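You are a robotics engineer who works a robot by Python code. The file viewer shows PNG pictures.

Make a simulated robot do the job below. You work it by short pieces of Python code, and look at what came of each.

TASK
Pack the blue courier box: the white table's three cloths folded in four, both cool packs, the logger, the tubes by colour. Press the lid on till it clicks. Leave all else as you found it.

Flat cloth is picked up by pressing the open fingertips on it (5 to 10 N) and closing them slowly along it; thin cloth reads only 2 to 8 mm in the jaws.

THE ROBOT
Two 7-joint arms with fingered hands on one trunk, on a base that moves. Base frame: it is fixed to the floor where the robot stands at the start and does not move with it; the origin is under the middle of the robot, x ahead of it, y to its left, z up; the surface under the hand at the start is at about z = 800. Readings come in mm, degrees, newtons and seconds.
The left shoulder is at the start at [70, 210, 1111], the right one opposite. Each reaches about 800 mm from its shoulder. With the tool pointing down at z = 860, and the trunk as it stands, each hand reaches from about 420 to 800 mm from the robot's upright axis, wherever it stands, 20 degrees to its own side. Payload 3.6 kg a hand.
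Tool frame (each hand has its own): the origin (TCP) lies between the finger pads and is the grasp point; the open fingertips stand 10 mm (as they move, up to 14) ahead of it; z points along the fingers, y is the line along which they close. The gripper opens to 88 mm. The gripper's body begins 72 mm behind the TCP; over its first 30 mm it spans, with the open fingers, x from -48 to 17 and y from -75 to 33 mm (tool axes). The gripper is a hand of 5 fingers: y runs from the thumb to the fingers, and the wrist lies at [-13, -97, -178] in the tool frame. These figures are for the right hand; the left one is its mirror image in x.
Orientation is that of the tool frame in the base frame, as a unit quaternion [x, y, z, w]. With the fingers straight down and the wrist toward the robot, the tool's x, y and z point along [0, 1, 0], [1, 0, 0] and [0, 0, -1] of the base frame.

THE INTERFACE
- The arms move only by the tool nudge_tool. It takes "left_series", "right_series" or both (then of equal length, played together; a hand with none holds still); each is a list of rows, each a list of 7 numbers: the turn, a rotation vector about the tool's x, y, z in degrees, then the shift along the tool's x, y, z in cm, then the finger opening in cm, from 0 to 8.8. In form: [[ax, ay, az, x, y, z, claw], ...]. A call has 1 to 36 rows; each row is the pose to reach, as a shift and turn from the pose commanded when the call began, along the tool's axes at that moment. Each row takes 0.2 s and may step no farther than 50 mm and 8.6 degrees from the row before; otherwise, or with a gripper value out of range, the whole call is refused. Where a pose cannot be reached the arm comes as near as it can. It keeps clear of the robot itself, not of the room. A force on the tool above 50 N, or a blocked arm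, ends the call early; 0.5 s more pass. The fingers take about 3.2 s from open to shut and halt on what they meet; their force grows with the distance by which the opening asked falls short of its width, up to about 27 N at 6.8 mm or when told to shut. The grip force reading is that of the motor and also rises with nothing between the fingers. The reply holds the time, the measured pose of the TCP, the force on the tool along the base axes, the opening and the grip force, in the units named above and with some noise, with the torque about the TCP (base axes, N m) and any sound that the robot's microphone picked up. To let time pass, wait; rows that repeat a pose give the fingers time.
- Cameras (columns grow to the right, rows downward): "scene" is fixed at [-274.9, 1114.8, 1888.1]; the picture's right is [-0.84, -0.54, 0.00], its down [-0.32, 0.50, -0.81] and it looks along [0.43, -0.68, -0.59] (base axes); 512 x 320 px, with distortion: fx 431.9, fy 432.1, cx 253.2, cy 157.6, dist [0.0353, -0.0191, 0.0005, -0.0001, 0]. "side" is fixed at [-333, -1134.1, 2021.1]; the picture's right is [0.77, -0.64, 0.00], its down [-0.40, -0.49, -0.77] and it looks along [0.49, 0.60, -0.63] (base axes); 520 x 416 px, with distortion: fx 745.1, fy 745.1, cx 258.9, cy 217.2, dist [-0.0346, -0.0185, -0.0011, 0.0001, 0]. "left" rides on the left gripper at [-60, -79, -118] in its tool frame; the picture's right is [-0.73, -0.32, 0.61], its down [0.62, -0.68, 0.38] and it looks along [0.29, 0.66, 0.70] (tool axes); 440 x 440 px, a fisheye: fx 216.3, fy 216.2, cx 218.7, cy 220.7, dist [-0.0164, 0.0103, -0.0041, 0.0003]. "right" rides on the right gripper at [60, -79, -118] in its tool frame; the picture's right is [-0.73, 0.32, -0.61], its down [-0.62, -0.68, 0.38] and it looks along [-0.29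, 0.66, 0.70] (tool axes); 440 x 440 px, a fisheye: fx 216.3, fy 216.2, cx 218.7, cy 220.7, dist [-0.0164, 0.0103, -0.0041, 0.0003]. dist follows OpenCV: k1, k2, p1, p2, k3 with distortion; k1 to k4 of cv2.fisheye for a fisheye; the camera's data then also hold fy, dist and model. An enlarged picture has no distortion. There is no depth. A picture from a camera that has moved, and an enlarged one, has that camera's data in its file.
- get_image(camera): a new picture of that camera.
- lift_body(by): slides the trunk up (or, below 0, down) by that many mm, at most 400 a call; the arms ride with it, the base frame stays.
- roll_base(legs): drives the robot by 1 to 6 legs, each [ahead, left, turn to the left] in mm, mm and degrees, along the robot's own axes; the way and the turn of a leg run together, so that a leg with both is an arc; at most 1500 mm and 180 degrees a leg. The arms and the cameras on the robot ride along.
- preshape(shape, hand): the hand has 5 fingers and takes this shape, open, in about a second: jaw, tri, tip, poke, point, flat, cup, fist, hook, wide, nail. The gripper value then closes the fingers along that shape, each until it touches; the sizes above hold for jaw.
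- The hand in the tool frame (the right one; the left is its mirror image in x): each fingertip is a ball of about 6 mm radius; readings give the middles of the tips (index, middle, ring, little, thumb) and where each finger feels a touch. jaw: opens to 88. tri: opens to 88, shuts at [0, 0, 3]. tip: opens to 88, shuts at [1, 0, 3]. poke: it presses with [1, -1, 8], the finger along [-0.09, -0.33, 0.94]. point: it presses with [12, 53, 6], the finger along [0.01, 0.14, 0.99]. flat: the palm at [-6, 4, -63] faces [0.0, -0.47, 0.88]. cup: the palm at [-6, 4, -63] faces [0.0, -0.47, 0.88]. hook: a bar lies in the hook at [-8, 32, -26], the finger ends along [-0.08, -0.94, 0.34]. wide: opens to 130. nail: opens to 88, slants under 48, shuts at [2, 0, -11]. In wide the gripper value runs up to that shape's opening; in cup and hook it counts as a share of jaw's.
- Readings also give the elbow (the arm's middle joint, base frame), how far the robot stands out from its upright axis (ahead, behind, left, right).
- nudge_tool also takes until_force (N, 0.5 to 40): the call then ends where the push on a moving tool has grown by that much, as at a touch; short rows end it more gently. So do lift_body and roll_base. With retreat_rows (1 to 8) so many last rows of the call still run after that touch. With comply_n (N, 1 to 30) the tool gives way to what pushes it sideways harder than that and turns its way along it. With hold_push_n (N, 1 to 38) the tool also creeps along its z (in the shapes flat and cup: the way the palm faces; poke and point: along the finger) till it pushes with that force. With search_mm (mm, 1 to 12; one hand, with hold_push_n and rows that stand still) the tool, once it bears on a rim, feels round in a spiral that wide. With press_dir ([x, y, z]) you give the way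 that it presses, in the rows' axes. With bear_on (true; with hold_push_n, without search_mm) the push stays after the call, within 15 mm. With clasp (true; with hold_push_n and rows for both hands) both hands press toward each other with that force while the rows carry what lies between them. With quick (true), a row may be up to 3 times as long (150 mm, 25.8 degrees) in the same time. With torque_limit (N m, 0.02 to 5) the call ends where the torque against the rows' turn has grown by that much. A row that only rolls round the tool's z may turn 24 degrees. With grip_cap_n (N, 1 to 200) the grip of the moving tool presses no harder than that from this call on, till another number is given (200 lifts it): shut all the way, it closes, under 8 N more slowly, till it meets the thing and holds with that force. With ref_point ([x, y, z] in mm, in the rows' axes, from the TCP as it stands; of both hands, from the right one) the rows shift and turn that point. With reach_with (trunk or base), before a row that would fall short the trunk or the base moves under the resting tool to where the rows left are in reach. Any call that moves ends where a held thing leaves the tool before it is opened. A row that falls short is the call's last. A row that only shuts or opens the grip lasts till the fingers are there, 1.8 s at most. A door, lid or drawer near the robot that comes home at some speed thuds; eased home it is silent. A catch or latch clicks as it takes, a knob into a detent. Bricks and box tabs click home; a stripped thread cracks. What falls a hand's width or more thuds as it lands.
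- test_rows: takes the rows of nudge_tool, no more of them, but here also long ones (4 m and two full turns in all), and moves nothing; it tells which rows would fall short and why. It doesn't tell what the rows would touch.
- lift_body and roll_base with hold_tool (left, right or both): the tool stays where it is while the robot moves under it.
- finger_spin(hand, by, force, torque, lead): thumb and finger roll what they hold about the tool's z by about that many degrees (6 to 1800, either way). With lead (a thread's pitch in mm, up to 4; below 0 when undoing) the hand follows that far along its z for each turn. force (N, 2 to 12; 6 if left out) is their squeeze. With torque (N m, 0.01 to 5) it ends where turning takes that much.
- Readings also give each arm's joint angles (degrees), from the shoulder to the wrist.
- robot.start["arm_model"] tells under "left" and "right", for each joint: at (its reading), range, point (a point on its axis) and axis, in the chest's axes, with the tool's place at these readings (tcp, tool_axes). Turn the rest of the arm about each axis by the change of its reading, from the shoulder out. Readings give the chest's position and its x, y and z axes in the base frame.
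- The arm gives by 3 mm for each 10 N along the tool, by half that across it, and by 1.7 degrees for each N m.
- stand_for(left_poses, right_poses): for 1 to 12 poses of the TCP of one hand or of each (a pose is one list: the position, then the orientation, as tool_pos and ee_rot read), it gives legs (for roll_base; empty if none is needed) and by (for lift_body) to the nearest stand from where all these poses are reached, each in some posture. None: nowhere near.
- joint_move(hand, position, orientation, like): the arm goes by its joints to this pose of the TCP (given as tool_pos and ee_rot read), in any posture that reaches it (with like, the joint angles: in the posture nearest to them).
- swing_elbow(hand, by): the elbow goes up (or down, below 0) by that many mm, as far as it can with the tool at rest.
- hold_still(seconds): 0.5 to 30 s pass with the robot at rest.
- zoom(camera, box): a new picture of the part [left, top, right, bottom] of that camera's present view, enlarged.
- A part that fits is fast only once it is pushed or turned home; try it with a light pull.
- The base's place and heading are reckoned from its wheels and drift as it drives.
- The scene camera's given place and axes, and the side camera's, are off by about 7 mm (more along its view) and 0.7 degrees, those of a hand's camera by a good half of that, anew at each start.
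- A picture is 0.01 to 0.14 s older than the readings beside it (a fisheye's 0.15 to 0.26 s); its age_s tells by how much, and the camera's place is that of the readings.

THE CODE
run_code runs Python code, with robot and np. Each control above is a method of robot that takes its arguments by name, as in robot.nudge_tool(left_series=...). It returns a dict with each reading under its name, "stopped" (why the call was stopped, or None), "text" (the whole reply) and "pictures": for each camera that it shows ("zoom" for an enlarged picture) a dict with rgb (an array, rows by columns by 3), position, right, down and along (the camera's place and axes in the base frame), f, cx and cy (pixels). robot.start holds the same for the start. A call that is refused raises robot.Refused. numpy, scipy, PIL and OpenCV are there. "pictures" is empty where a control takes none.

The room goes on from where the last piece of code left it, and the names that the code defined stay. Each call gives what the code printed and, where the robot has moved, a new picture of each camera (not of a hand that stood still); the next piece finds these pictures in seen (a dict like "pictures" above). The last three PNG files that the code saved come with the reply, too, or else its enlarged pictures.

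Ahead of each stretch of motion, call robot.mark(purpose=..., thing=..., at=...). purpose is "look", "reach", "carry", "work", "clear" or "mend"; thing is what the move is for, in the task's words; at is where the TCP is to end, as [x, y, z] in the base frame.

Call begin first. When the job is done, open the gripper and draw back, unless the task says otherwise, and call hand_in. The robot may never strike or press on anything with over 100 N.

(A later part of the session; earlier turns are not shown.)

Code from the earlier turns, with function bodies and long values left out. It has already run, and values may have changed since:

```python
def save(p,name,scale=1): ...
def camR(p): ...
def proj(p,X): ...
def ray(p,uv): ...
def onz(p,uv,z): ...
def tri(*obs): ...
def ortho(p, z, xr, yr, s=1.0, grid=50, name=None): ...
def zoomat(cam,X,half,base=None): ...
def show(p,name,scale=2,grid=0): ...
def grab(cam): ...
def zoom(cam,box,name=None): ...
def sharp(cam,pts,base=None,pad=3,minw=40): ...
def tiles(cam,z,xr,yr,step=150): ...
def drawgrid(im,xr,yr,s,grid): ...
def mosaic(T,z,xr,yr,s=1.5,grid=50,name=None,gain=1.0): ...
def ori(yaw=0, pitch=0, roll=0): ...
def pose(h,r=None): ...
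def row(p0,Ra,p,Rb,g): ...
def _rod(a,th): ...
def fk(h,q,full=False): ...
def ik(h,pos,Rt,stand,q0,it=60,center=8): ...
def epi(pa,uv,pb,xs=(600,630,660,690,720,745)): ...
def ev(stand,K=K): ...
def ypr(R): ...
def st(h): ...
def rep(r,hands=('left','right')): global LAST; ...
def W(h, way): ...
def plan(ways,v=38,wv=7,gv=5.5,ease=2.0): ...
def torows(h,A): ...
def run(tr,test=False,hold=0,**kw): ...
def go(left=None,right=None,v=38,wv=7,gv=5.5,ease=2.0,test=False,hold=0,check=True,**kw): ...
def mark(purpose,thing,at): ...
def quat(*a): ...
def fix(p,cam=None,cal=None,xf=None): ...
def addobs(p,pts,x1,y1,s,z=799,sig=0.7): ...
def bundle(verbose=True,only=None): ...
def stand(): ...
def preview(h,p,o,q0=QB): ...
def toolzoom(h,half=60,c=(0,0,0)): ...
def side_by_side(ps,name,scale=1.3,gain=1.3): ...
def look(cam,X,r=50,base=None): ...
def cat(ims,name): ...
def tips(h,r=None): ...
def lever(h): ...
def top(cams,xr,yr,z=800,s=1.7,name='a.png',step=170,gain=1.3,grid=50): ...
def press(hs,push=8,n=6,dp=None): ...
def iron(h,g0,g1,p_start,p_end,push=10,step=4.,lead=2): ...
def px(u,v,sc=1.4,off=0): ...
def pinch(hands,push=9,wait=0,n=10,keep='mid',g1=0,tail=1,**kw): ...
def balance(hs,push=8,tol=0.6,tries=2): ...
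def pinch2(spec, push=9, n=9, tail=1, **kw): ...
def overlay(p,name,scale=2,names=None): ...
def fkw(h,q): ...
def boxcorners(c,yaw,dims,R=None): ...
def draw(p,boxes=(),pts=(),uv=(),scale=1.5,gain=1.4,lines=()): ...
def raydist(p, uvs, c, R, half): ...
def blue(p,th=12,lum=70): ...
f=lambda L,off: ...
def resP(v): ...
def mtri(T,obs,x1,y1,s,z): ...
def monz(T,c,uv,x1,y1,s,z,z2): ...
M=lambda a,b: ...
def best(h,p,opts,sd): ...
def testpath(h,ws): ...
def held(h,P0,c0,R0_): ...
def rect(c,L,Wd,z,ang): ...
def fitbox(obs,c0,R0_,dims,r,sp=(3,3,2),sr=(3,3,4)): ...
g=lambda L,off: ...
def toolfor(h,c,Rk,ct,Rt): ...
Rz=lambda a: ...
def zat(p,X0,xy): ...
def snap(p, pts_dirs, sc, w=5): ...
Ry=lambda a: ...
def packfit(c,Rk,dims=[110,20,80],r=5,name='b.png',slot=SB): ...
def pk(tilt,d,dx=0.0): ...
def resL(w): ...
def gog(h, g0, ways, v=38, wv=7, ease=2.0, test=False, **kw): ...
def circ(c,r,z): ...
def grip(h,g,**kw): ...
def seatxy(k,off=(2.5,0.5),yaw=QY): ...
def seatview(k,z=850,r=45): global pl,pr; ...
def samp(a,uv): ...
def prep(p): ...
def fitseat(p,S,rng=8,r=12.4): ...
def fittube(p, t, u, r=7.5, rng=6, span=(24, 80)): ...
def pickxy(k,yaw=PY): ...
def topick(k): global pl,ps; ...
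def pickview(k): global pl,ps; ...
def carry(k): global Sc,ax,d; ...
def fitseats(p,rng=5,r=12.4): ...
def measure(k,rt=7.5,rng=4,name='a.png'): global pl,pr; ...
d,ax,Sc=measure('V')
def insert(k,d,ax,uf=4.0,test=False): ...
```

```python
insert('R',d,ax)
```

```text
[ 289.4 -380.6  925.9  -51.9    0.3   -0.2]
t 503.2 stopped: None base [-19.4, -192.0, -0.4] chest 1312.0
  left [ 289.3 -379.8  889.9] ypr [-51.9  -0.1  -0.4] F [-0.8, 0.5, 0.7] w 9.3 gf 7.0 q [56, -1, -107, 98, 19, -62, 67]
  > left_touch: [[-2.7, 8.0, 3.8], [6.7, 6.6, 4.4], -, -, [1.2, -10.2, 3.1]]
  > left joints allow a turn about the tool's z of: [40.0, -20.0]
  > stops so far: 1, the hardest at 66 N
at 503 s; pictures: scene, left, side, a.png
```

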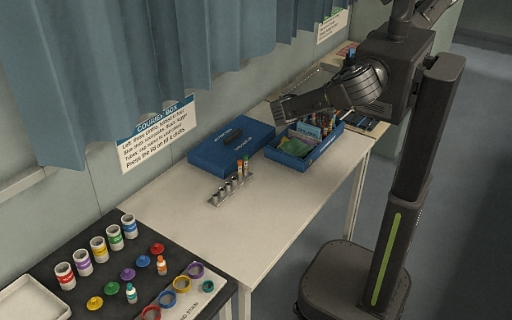

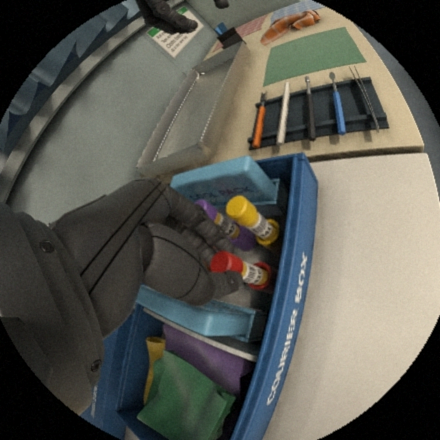

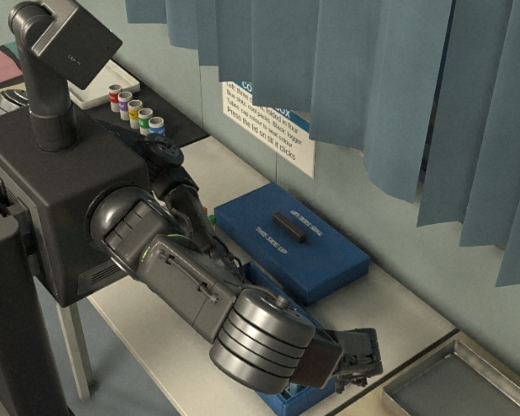

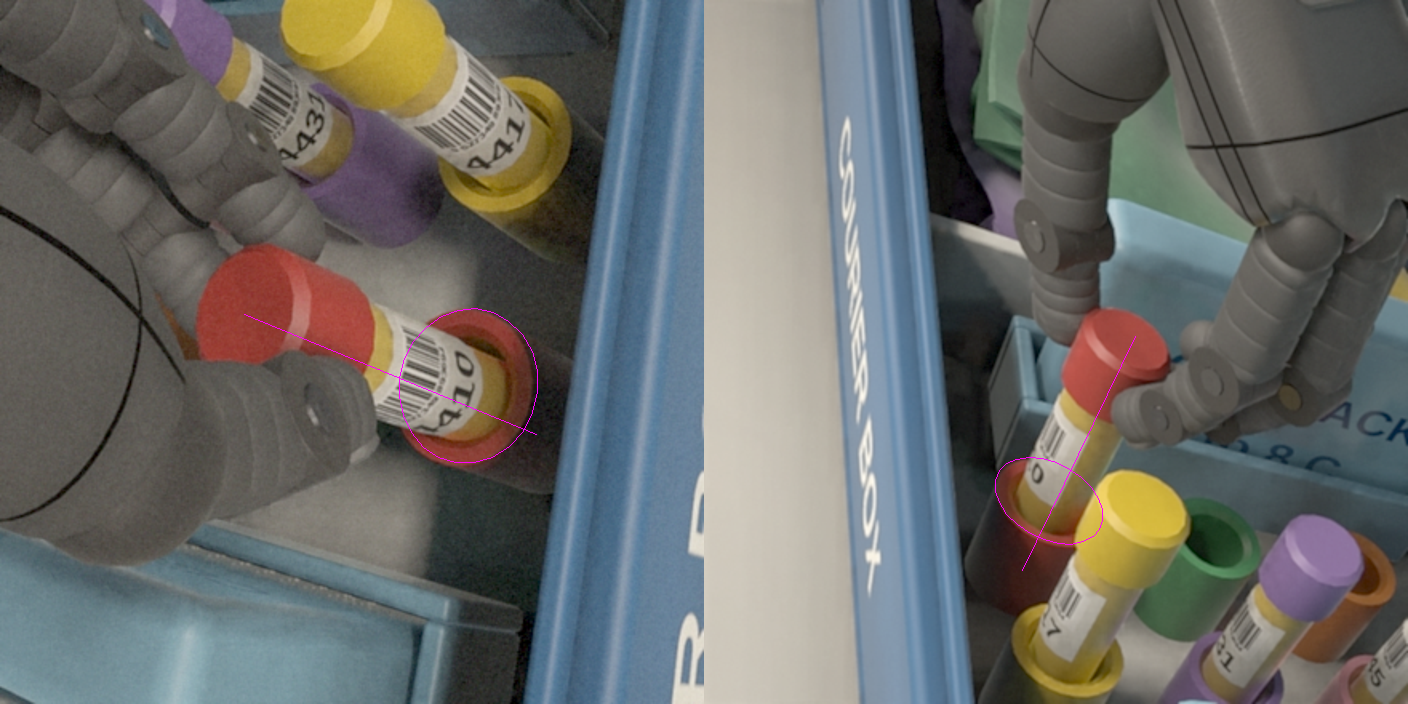

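```python
topick('G')
```

```text
t 508.6 stopped: None base [-19.4, -192.0, -0.4] chest 1312.3
  left [449.5   0.8 888.4] ypr [-29.7   0.4  -0.1] F [-0.6, 0.5, 0.3] w 32.5 gf 0.0 q [66, 57, -107, 107, 27, -31, 57]
  > left joints allow a turn about the tool's z of: [20.0, -60.0]
  > stops so far: 1, the hardest at 66 N
at 509 s; pictures: scene, left, side, a.png
```

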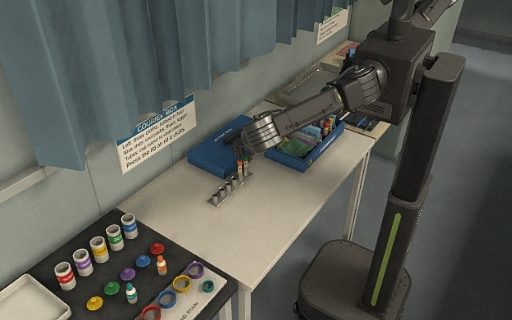

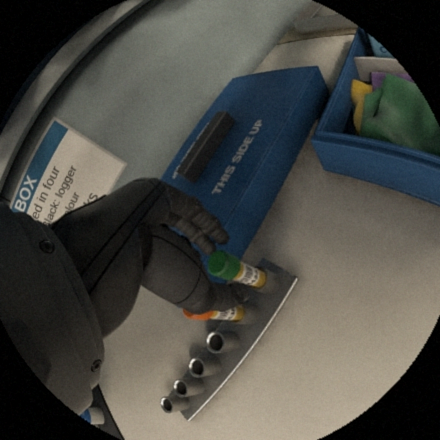

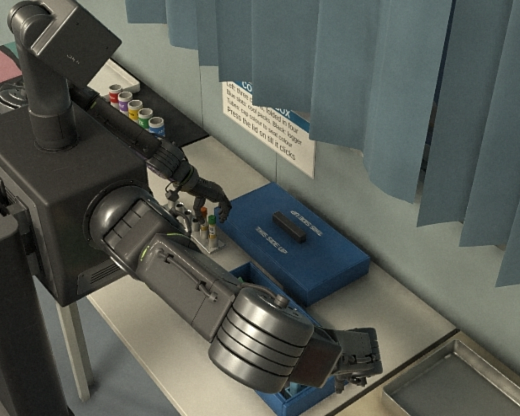

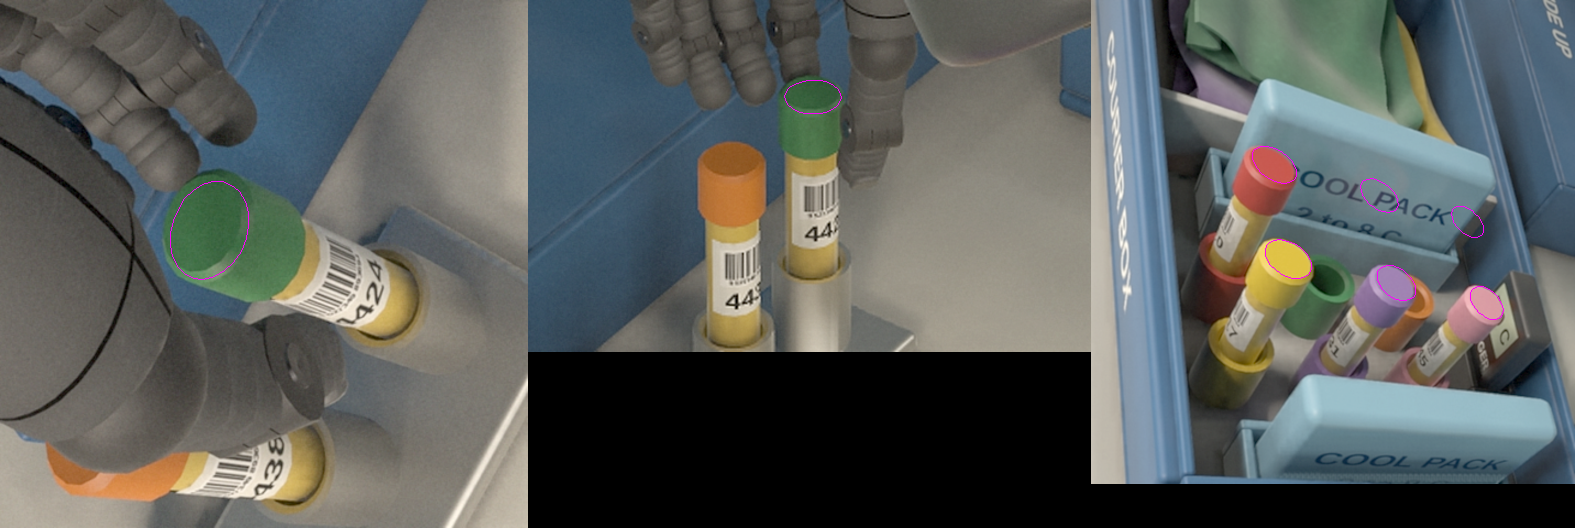

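```python
carry('G')
```

```text
t 510.4 stopped: None base [-19.4, -192.0, -0.4] chest 1312.3
  left [449.8   0.8 888.5] ypr [-29.7   0.4  -0.1] F [-0.6, 0.7, 0.2] w 10.8 gf 10.3 q [66, 57, -107, 107, 27, -31, 57]
  > left_mean force: [-0.51, 0.54, 0.38]
  > left_touch: [[-2.4, 6.3, 3.5], [8.8, 9.3, 3.3], -, -, [0.4, -8.2, 1.6]]
  > right_mean force: [0.04, -0.02, -0.62]
  > left joints allow a turn about the tool's z of: [20.0, -60.0]
  > stops so far: 1, the hardest at 66 N
t 512.6 stopped: None base [-19.4, -192.0, -0.4] chest 1312.3
  left [449.5   1.  930.2] ypr [-29.7   0.4  -0.1] F [-0.6, 0.0, -0.5] w 10.8 gf 10.2 q [71, 60, -107, 113, 34, -35, 53]
  > left_touch: [[-1.5, 5.9, 2.8], [8.4, 9.0, 2.9], -, -, [0.8, -8.6, 1.8]]
  > left joints allow a turn about the tool's z of: [20.0, -50.0]
  > stops so far: 1, the hardest at 66 N
t 516.8 stopped: None base [-19.4, -192.0, -0.4] chest 1311.5
  left [ 327.6 -385.3  928. ] ypr [-52.1   0.3  -0.3] F [-0.2, 0.6, 0.2] w 10.6 gf 10.1 q [64, -1, -106, 97, 28, -60, 65]
  > left_touch: [[-2.5, 5.7, 4.0], [7.7, 8.7, 3.0], -, -, [0.7, -7.9, 1.3]]
  > left joints allow a turn about the tool's z of: [40.0, -50.0]
  > stops so far: 1, the hardest at 66 N
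left seats shift [1.  0.4] 18 tube 66 -2.0 -2.1
right seats shift [ 0.1 -0.3] 19 tube 73 1.7 -0.0
tube axis at rim minus seat [0.5 0.4] axis tilt deg (bottom toward x,y) [-1.2 -0.1]
at 517 s; pictures: scene, left, side, a.png
```

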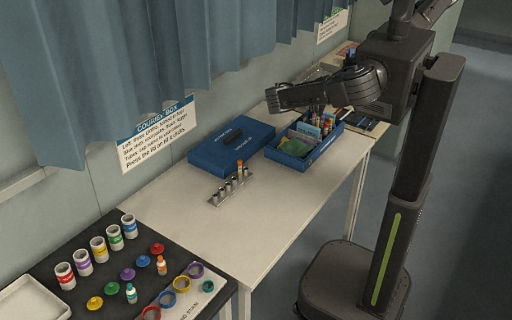

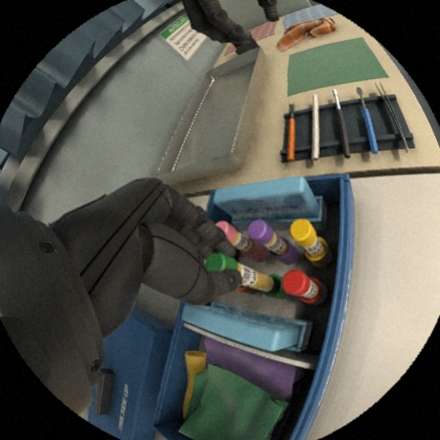

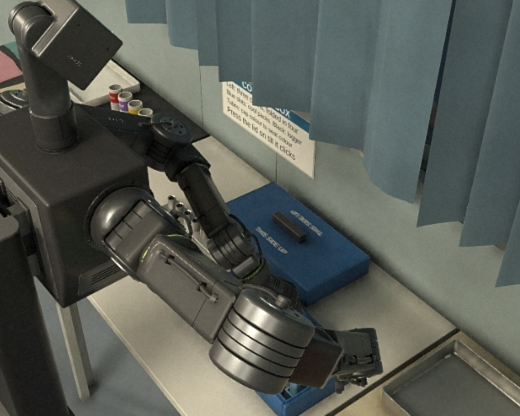

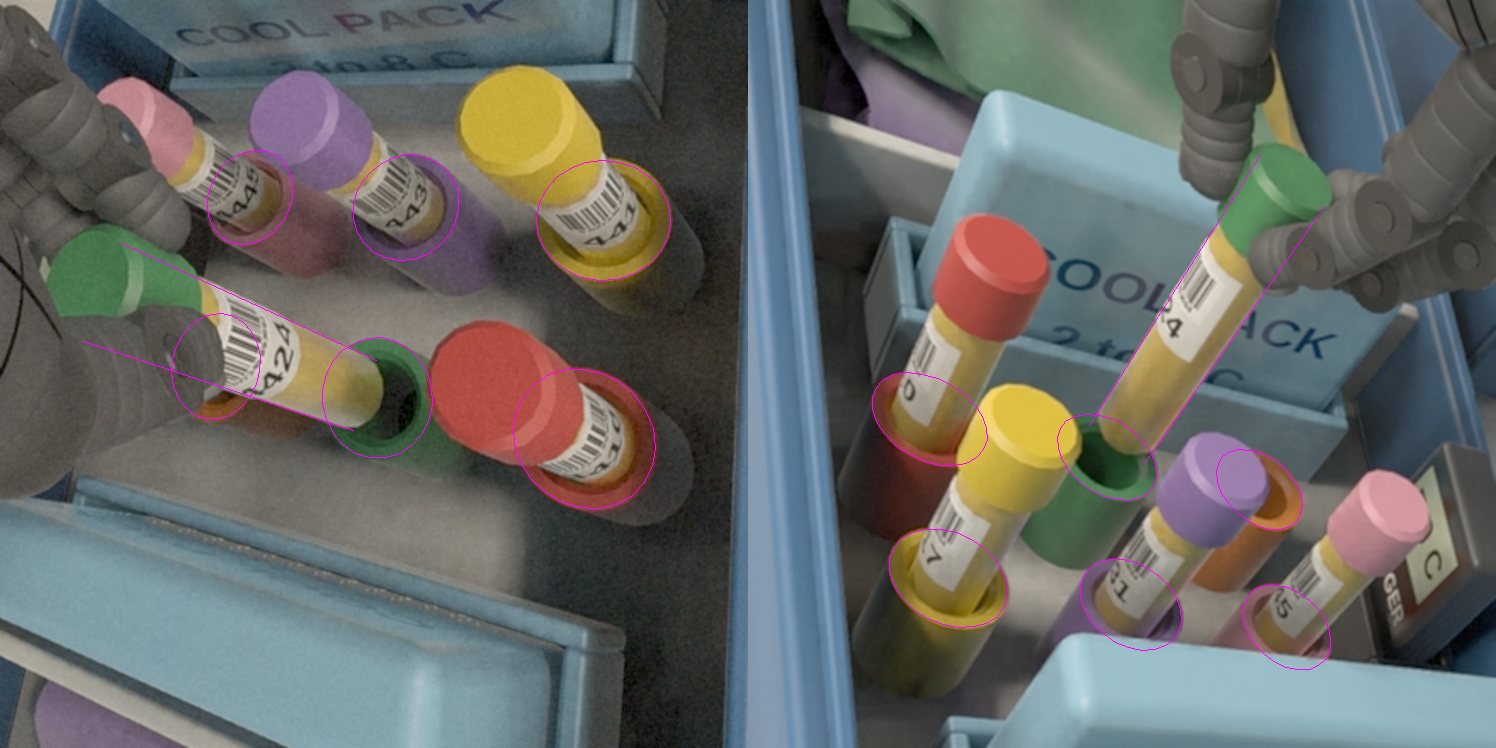

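```python
insert('G',d,ax)
```

```text
[ 325.2 -385.9  924.4  -52.1    0.9    0.7]
t 519.2 stopped: None base [-19.4, -192.0, -0.4] chest 1312.5
  left [ 325.6 -385.1  888.4] ypr [-52.1   0.6   0.6] F [-0.3, 0.6, 0.7] w 10.3 gf 10.1 q [57, -1, -106, 92, 22, -58, 63]
  > left_touch: [[-1.8, 6.0, 4.6], [8.1, 9.1, 3.0], -, -, [0.5, -7.9, 2.8]]
  > left joints allow a turn about the tool's z of: [40.0, -30.0]
  > stops so far: 1, the hardest at 66 N
at 519 s; pictures: scene, left, side, a.png
```

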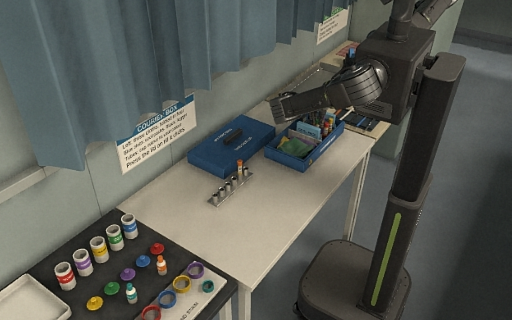

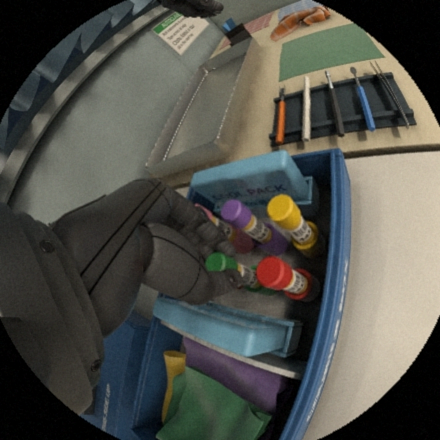

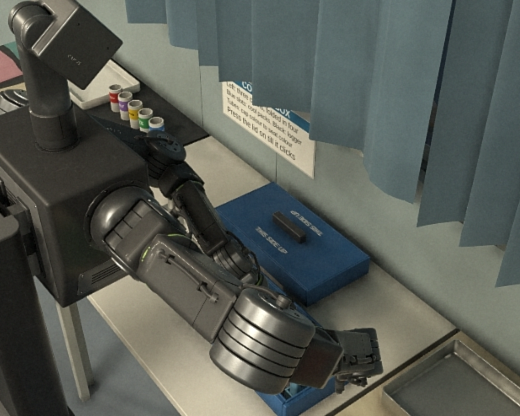

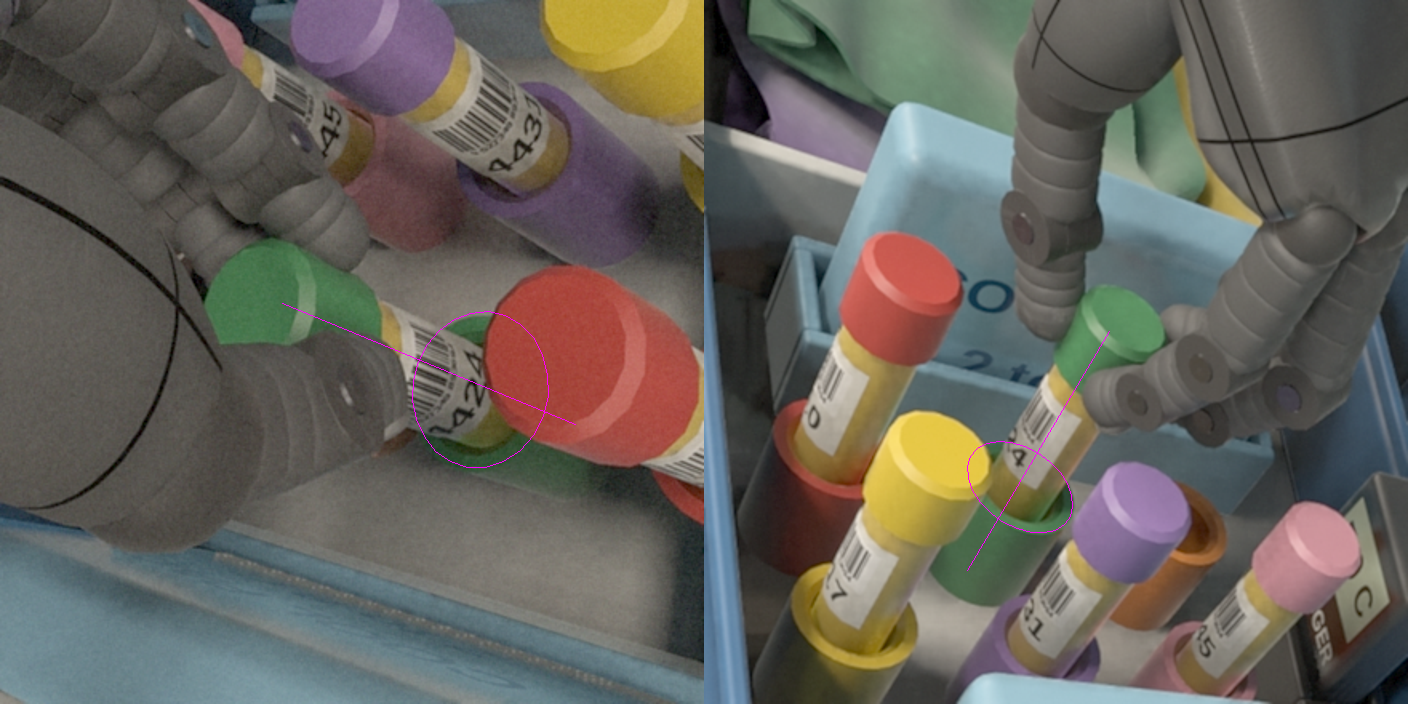

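```python
topick('O')
```

```text
t 524.7 stopped: None base [-19.4, -192.0, -0.4] chest 1312.3
  left [452.6  38.7 889.4] ypr [-30.1   0.4   0.3] F [0.3, 0.0, 0.7] w 31.9 gf 0.1 q [65, 62, -106, 105, 32, -26, 48]
  > left joints allow a turn about the tool's z of: [20.0, -60.0]
  > stops so far: 1, the hardest at 66 N
at 525 s; pictures: scene, left, side, a.png
```

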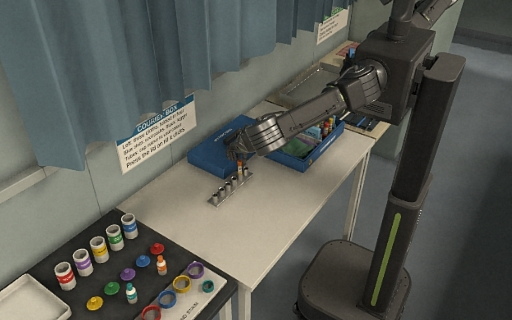

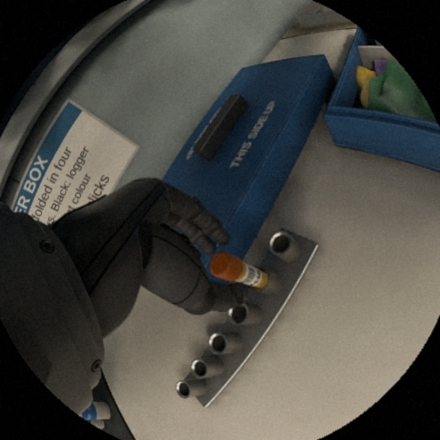

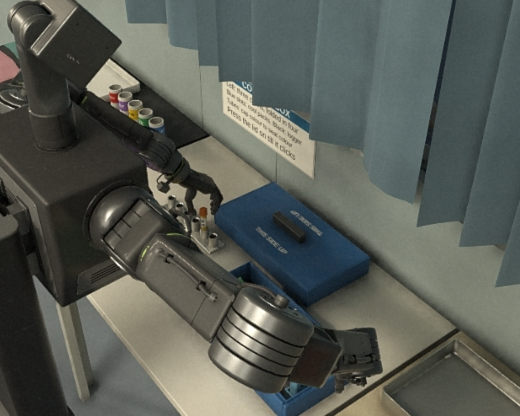

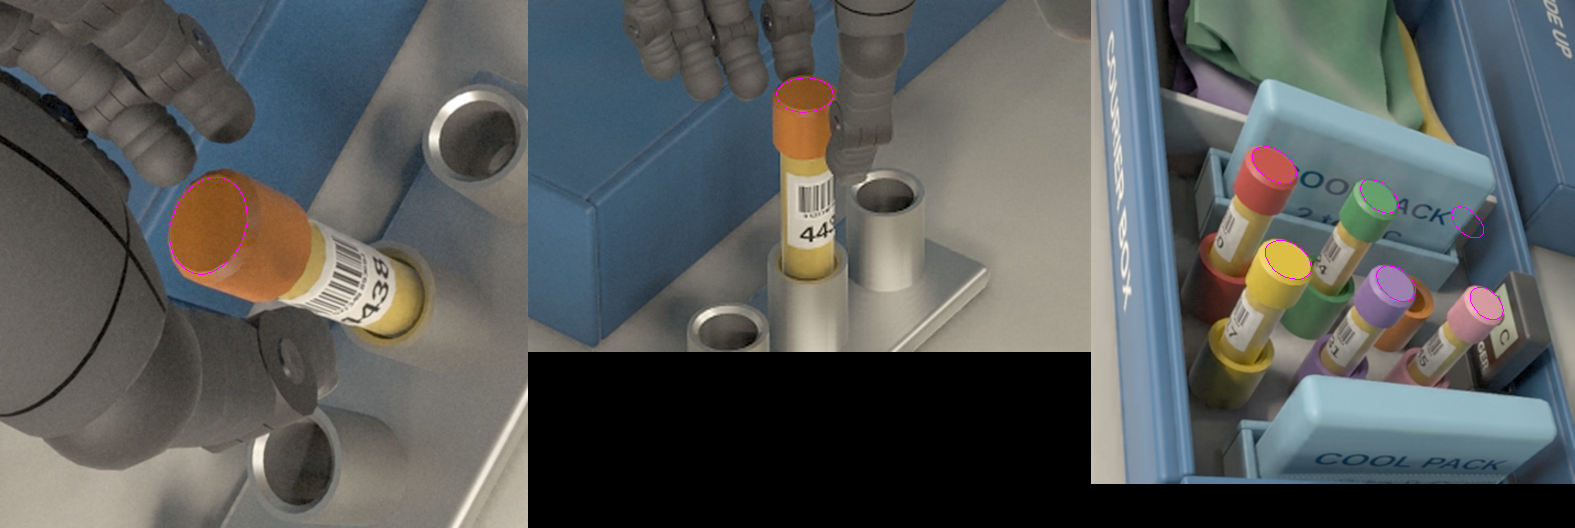

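```python
TL1=top(('left','scene'),(470,720),(-330,90),z=850,s=1.8,step=140,gain=1.7,name='b.png')
hl=look('left',[592,-117,860],75); hs=look('scene',[592,-117,860],90); hd=look('side',[592,-117,860],90); hr=look('right',[592,-117,860],90)
cat([draw(x,scale=1.0,gain=2) for x in (hl,hs,hd,hr)],'c.png')
carry('O')
```

```text
t 526.5 stopped: None base [-19.4, -192.0, -0.4] chest 1312.3
  left [452.5  38.6 889.3] ypr [-30.1   0.4   0.3] F [0.2, -0.3, 0.5] w 12.5 gf 10.5 q [65, 62, -106, 105, 32, -26, 49]
  > left_mean force: [0.26, -0.02, 0.75]
  > left_touch: [[-3.5, 7.1, 2.9], [9.8, 7.7, 3.5], -, -, [1.3, -9.2, 1.5]]
  > right_mean force: [0.17, -0.01, -0.69]
  > left joints allow a turn about the tool's z of: [20.0, -60.0]
  > stops so far: 1, the hardest at 66 N
t 528.8 stopped: None base [-19.4, -192.0, -0.4] chest 1312.5
  left [452.4  38.7 931.1] ypr [-30.1   0.4   0.2] F [-0.8, 0.6, -0.2] w 12.0 gf 10.0 q [73, 65, -109, 111, 39, -30, 45]
  > left_touch: [[-2.8, 7.3, 3.7], [8.6, 9.4, 3.2], -, -, [1.5, -8.4, 1.8]]
  > left joints allow a turn about the tool's z of: [10.0, -60.0]
  > stops so far: 1, the hardest at 66 N
t 533.2 stopped: None base [-19.4, -192.0, -0.4] chest 1313.0
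  left [ 369.8 -387.4  930.1] ypr [-51.7   0.7   0.1] F [-0.2, 0.4, 0.3] w 11.6 gf 10.1 q [66, -1, -104, 91, 32, -54, 60]
  > left_touch: [[-1.9, 6.2, 2.8], [9.2, 7.9, 3.1], -, -, [1.5, -9.4, 1.6]]
  > left joints allow a turn about the tool's z of: [30.0, -50.0]
  > stops so far: 1, the hardest at 66 N
left seats shift [0.6 0.9] 18 tube 68 -1.7 -2.2
right seats shift [ 0.2 -0.3] 18 tube 78 2.0 -1.3
tube axis at rim minus seat [0.7 0.7] axis tilt deg (bottom toward x,y) [-1.6  0.4]
at 533 s; pictures: scene, left, side, b.png, c.png, a.png
```

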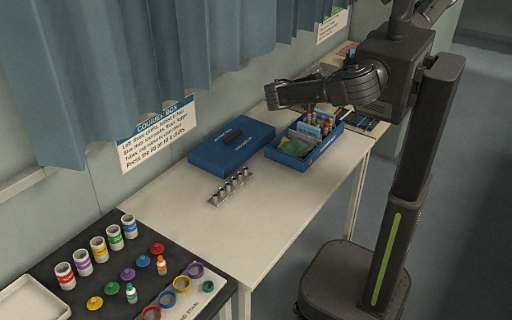

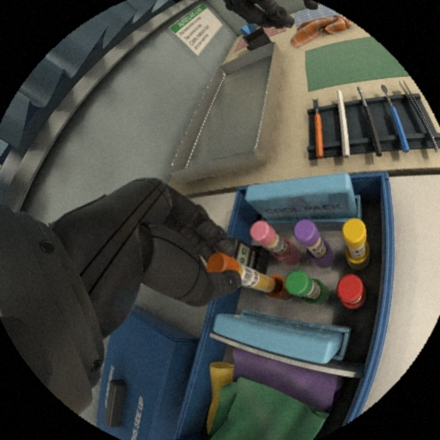

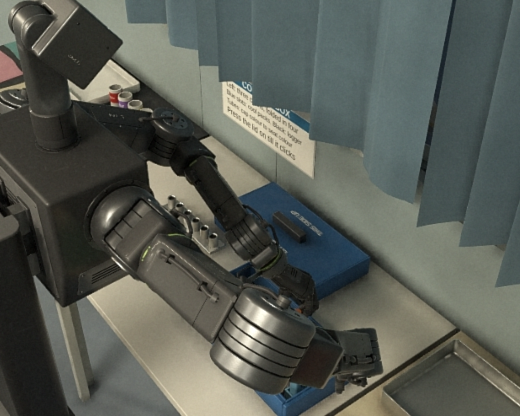

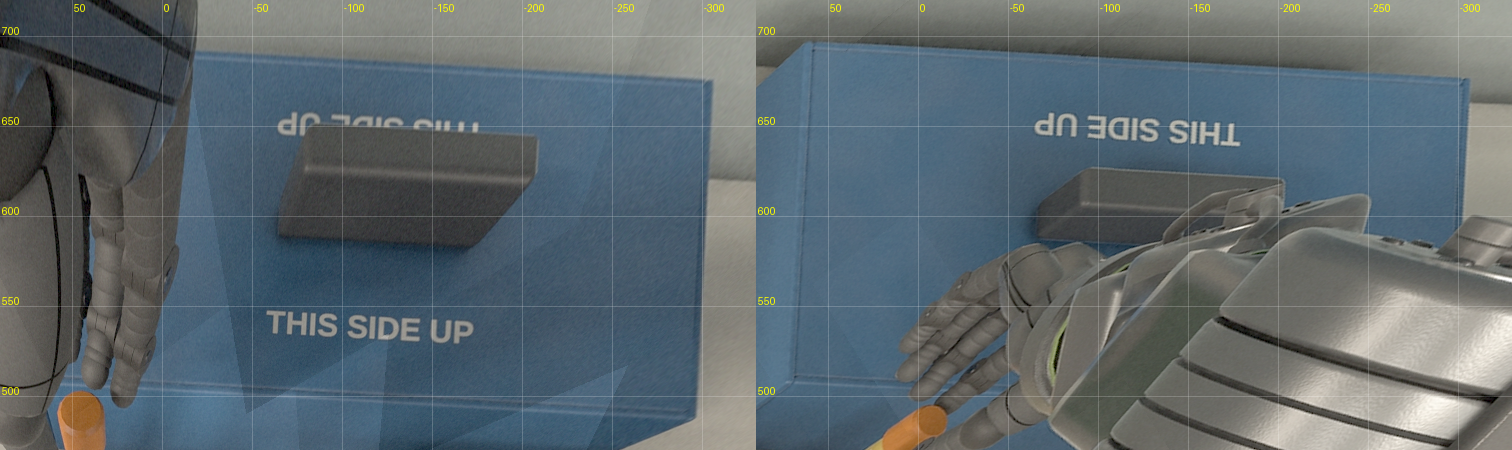

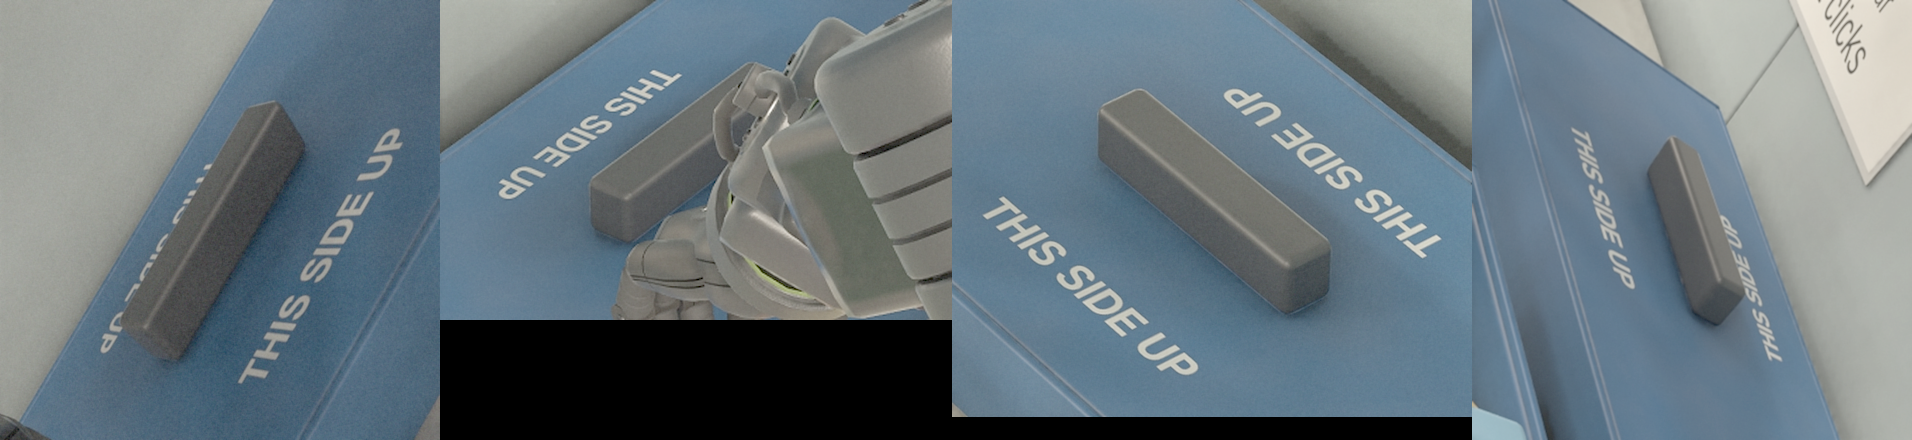

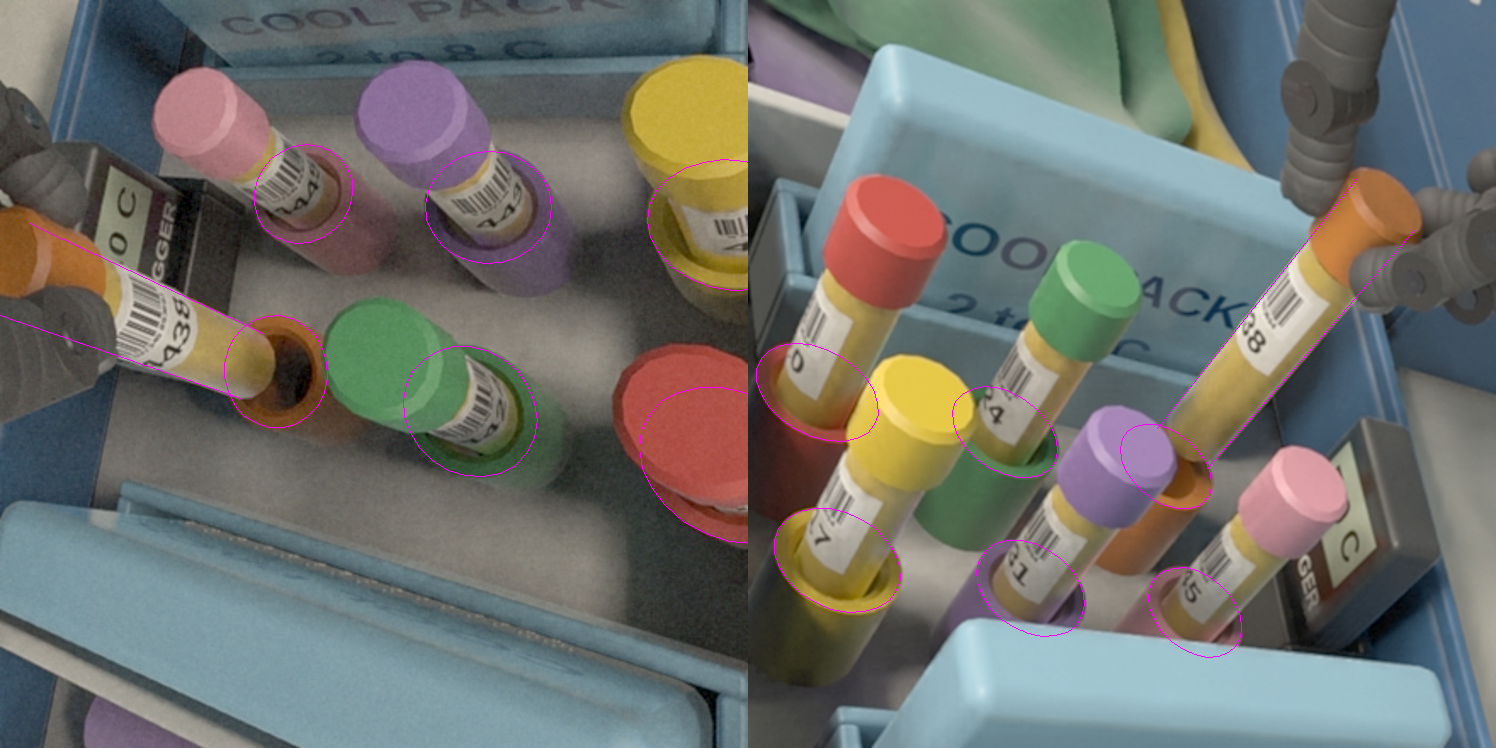

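```python
insert('O',d,ax)
TB=top(('left','right','scene'),(240,470),(-530,-120),z=857,s=1.55,step=140,gain=1.7,name='b.png')
```

```text
[ 366.5 -387.5  925.4  -51.7    1.9    1.1]
t 535.9 stopped: None base [-19.4, -192.0, -0.4] chest 1312.6
  left [ 366.6 -386.9  888.9] ypr [-51.8   1.7   1.1] F [-0.4, 0.6, 0.8] w 11.6 gf 9.7 q [59, -1, -104, 86, 24, -52, 59]
  > left_touch: [[-1.8, 6.7, 2.9], [8.7, 7.8, 2.7], -, -, [2.1, -8.9, 2.1]]
  > left joints allow a turn about the tool's z of: [30.0, -40.0]
  > stops so far: 1, the hardest at 66 N
at 536 s; pictures: scene, left, side, a.png, b.png
```

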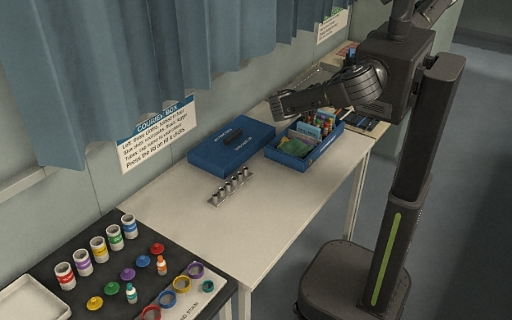

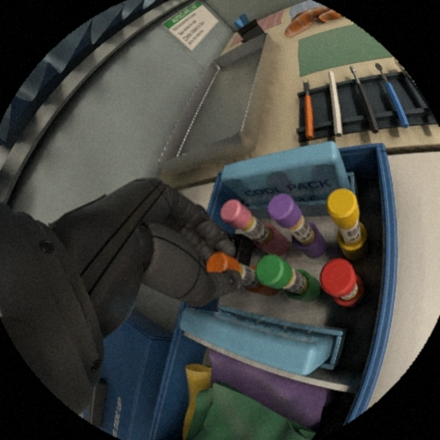

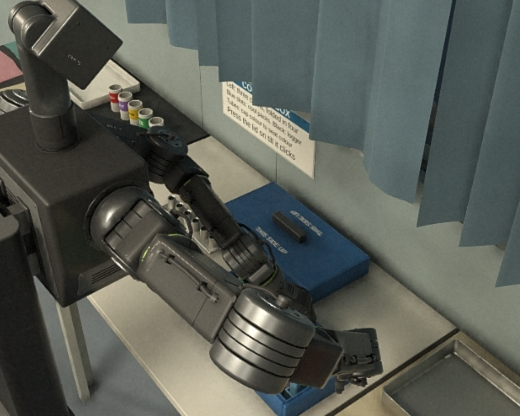

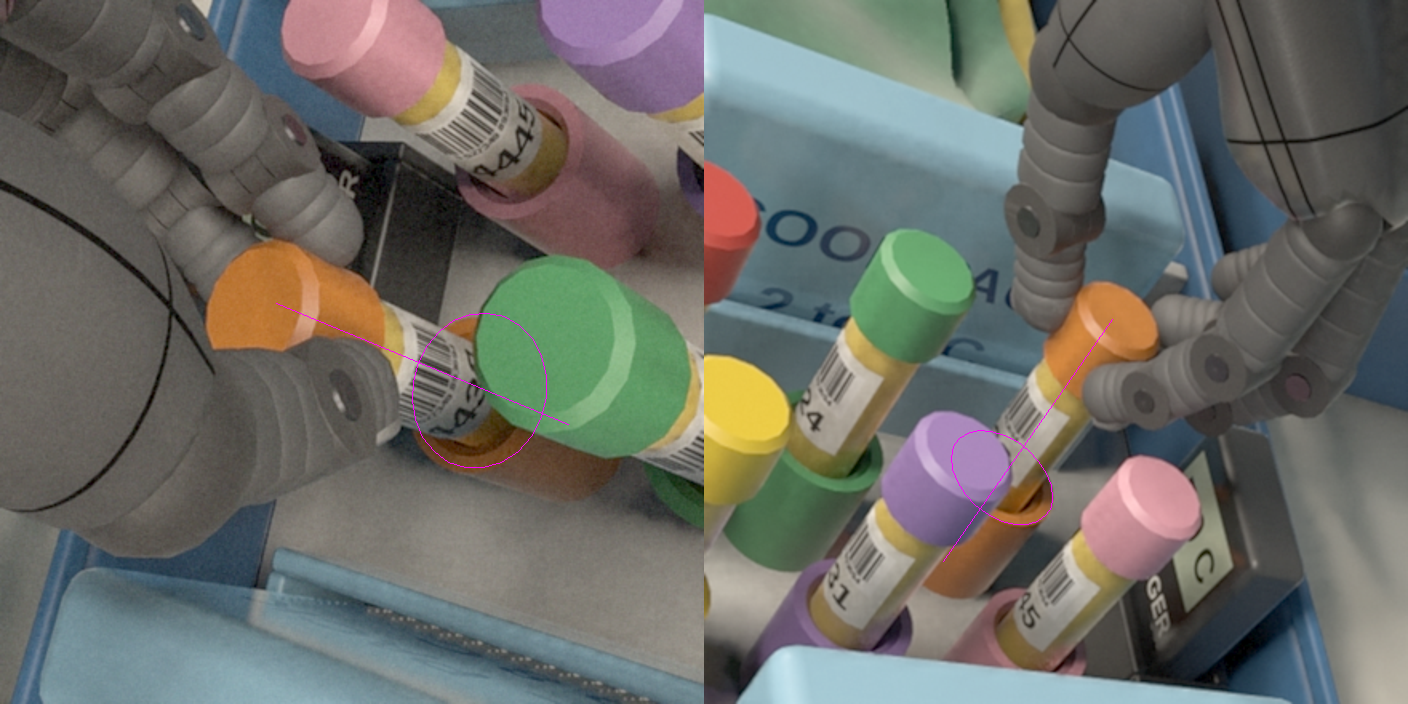

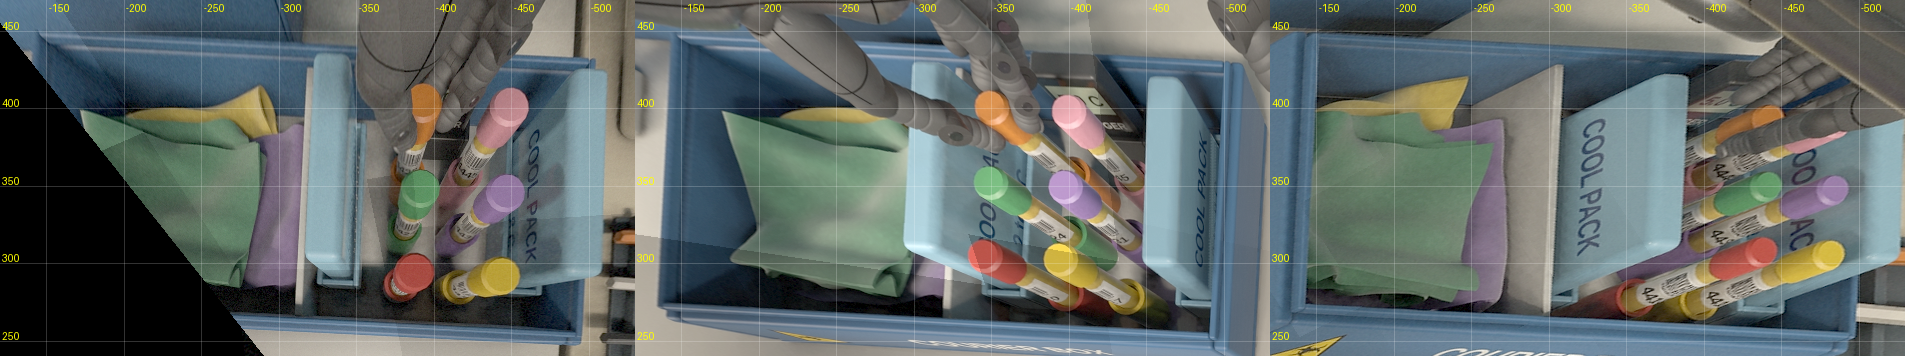

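```python
CN={'NR':[248,-500,852],'FR':[432,-511,852],'FL':[452,-142,852],'NL':[268,-132,852]}
CP={}
for cam in ('right','left','scene'):
    for n,X in CN.items():
        try: CP[cam,n]=look(cam,X,22 if cam!='scene' else 40)
        except Exception as e: print(cam,n,str(e)[:50])
cat([draw(CP['right',n],scale=1.05,gain=1.8) for n in CN],'a.png')
cat([draw(CP['left',n],scale=1.05,gain=1.8) for n in CN if ('left',n) in CP],'b.png')
cat([draw(CP['scene',n],scale=.9,gain=1.8) for n in CN if ('scene',n) in CP],'c.png')
```

```text
Traceback (most recent call last):
  File "code237", line 8, in <module>
    cat([draw(CP['left',n],scale=1.05,gain=1.8) for n in CN if ('left',n) in CP],'b.png')
         ~~~~^^^^^^^^^^^^^^^^^^^^^^^^^^^^^^^^^^
  File "code155", line 7, in draw
    im=Image.fromarray(np.clip(255*(p['rgb']/255.)**(1/gain),0,255).astype(np.uint8)); im=im.resize((int(im.width*scale),int(im.height*scale)),Image.BICUBIC); d=ImageDraw.Draw(im)
                                    ~^^^^^^^
TypeError: 'NoneType' object is not subscriptable
at 536 s; pictures: a.png
```

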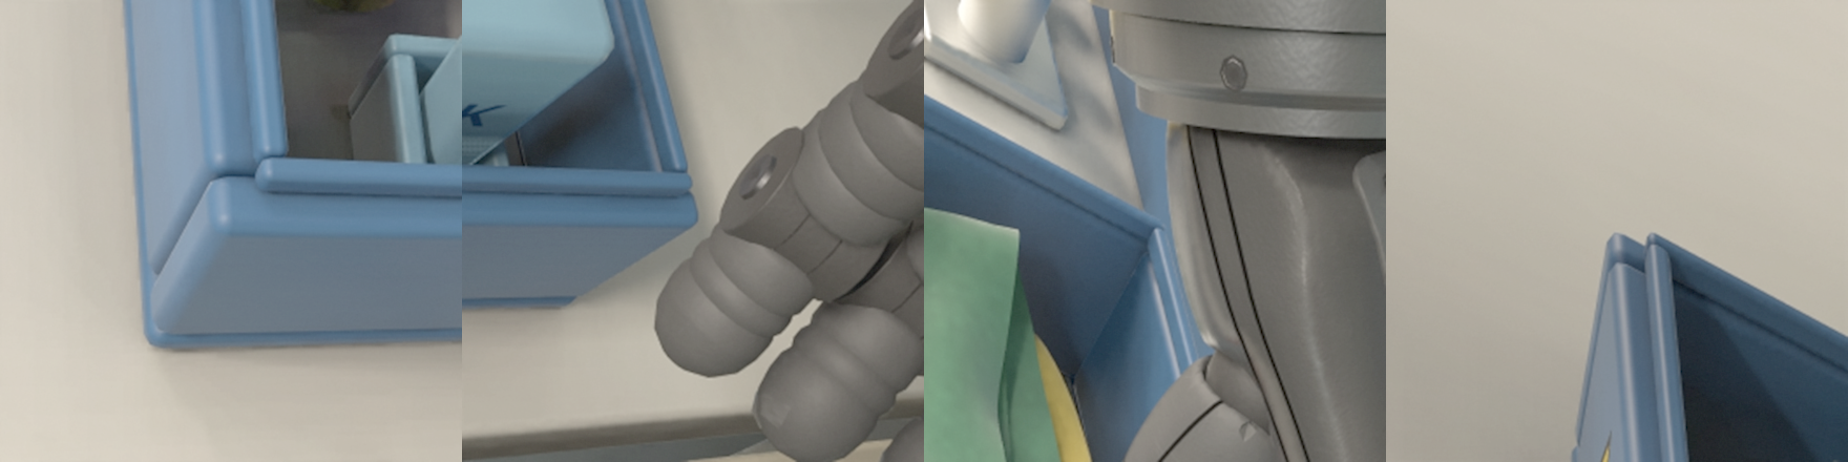

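```python
cat([draw(CP['left',n],scale=1.5,gain=1.8) for n in ('NR','FR') if CP.get(('left',n))],'b.png')
cat([draw(CP['scene',n],scale=.9,gain=1.8) for n in CN if CP.get(('scene',n))],'c.png')
Ta=top(('left','right'),(235,285),(-520,-470),z=857,s=12,step=60,gain=1.8,grid=10,name='a.png')
```

```text
at 536 s; pictures: b.png, c.png, a.png
```

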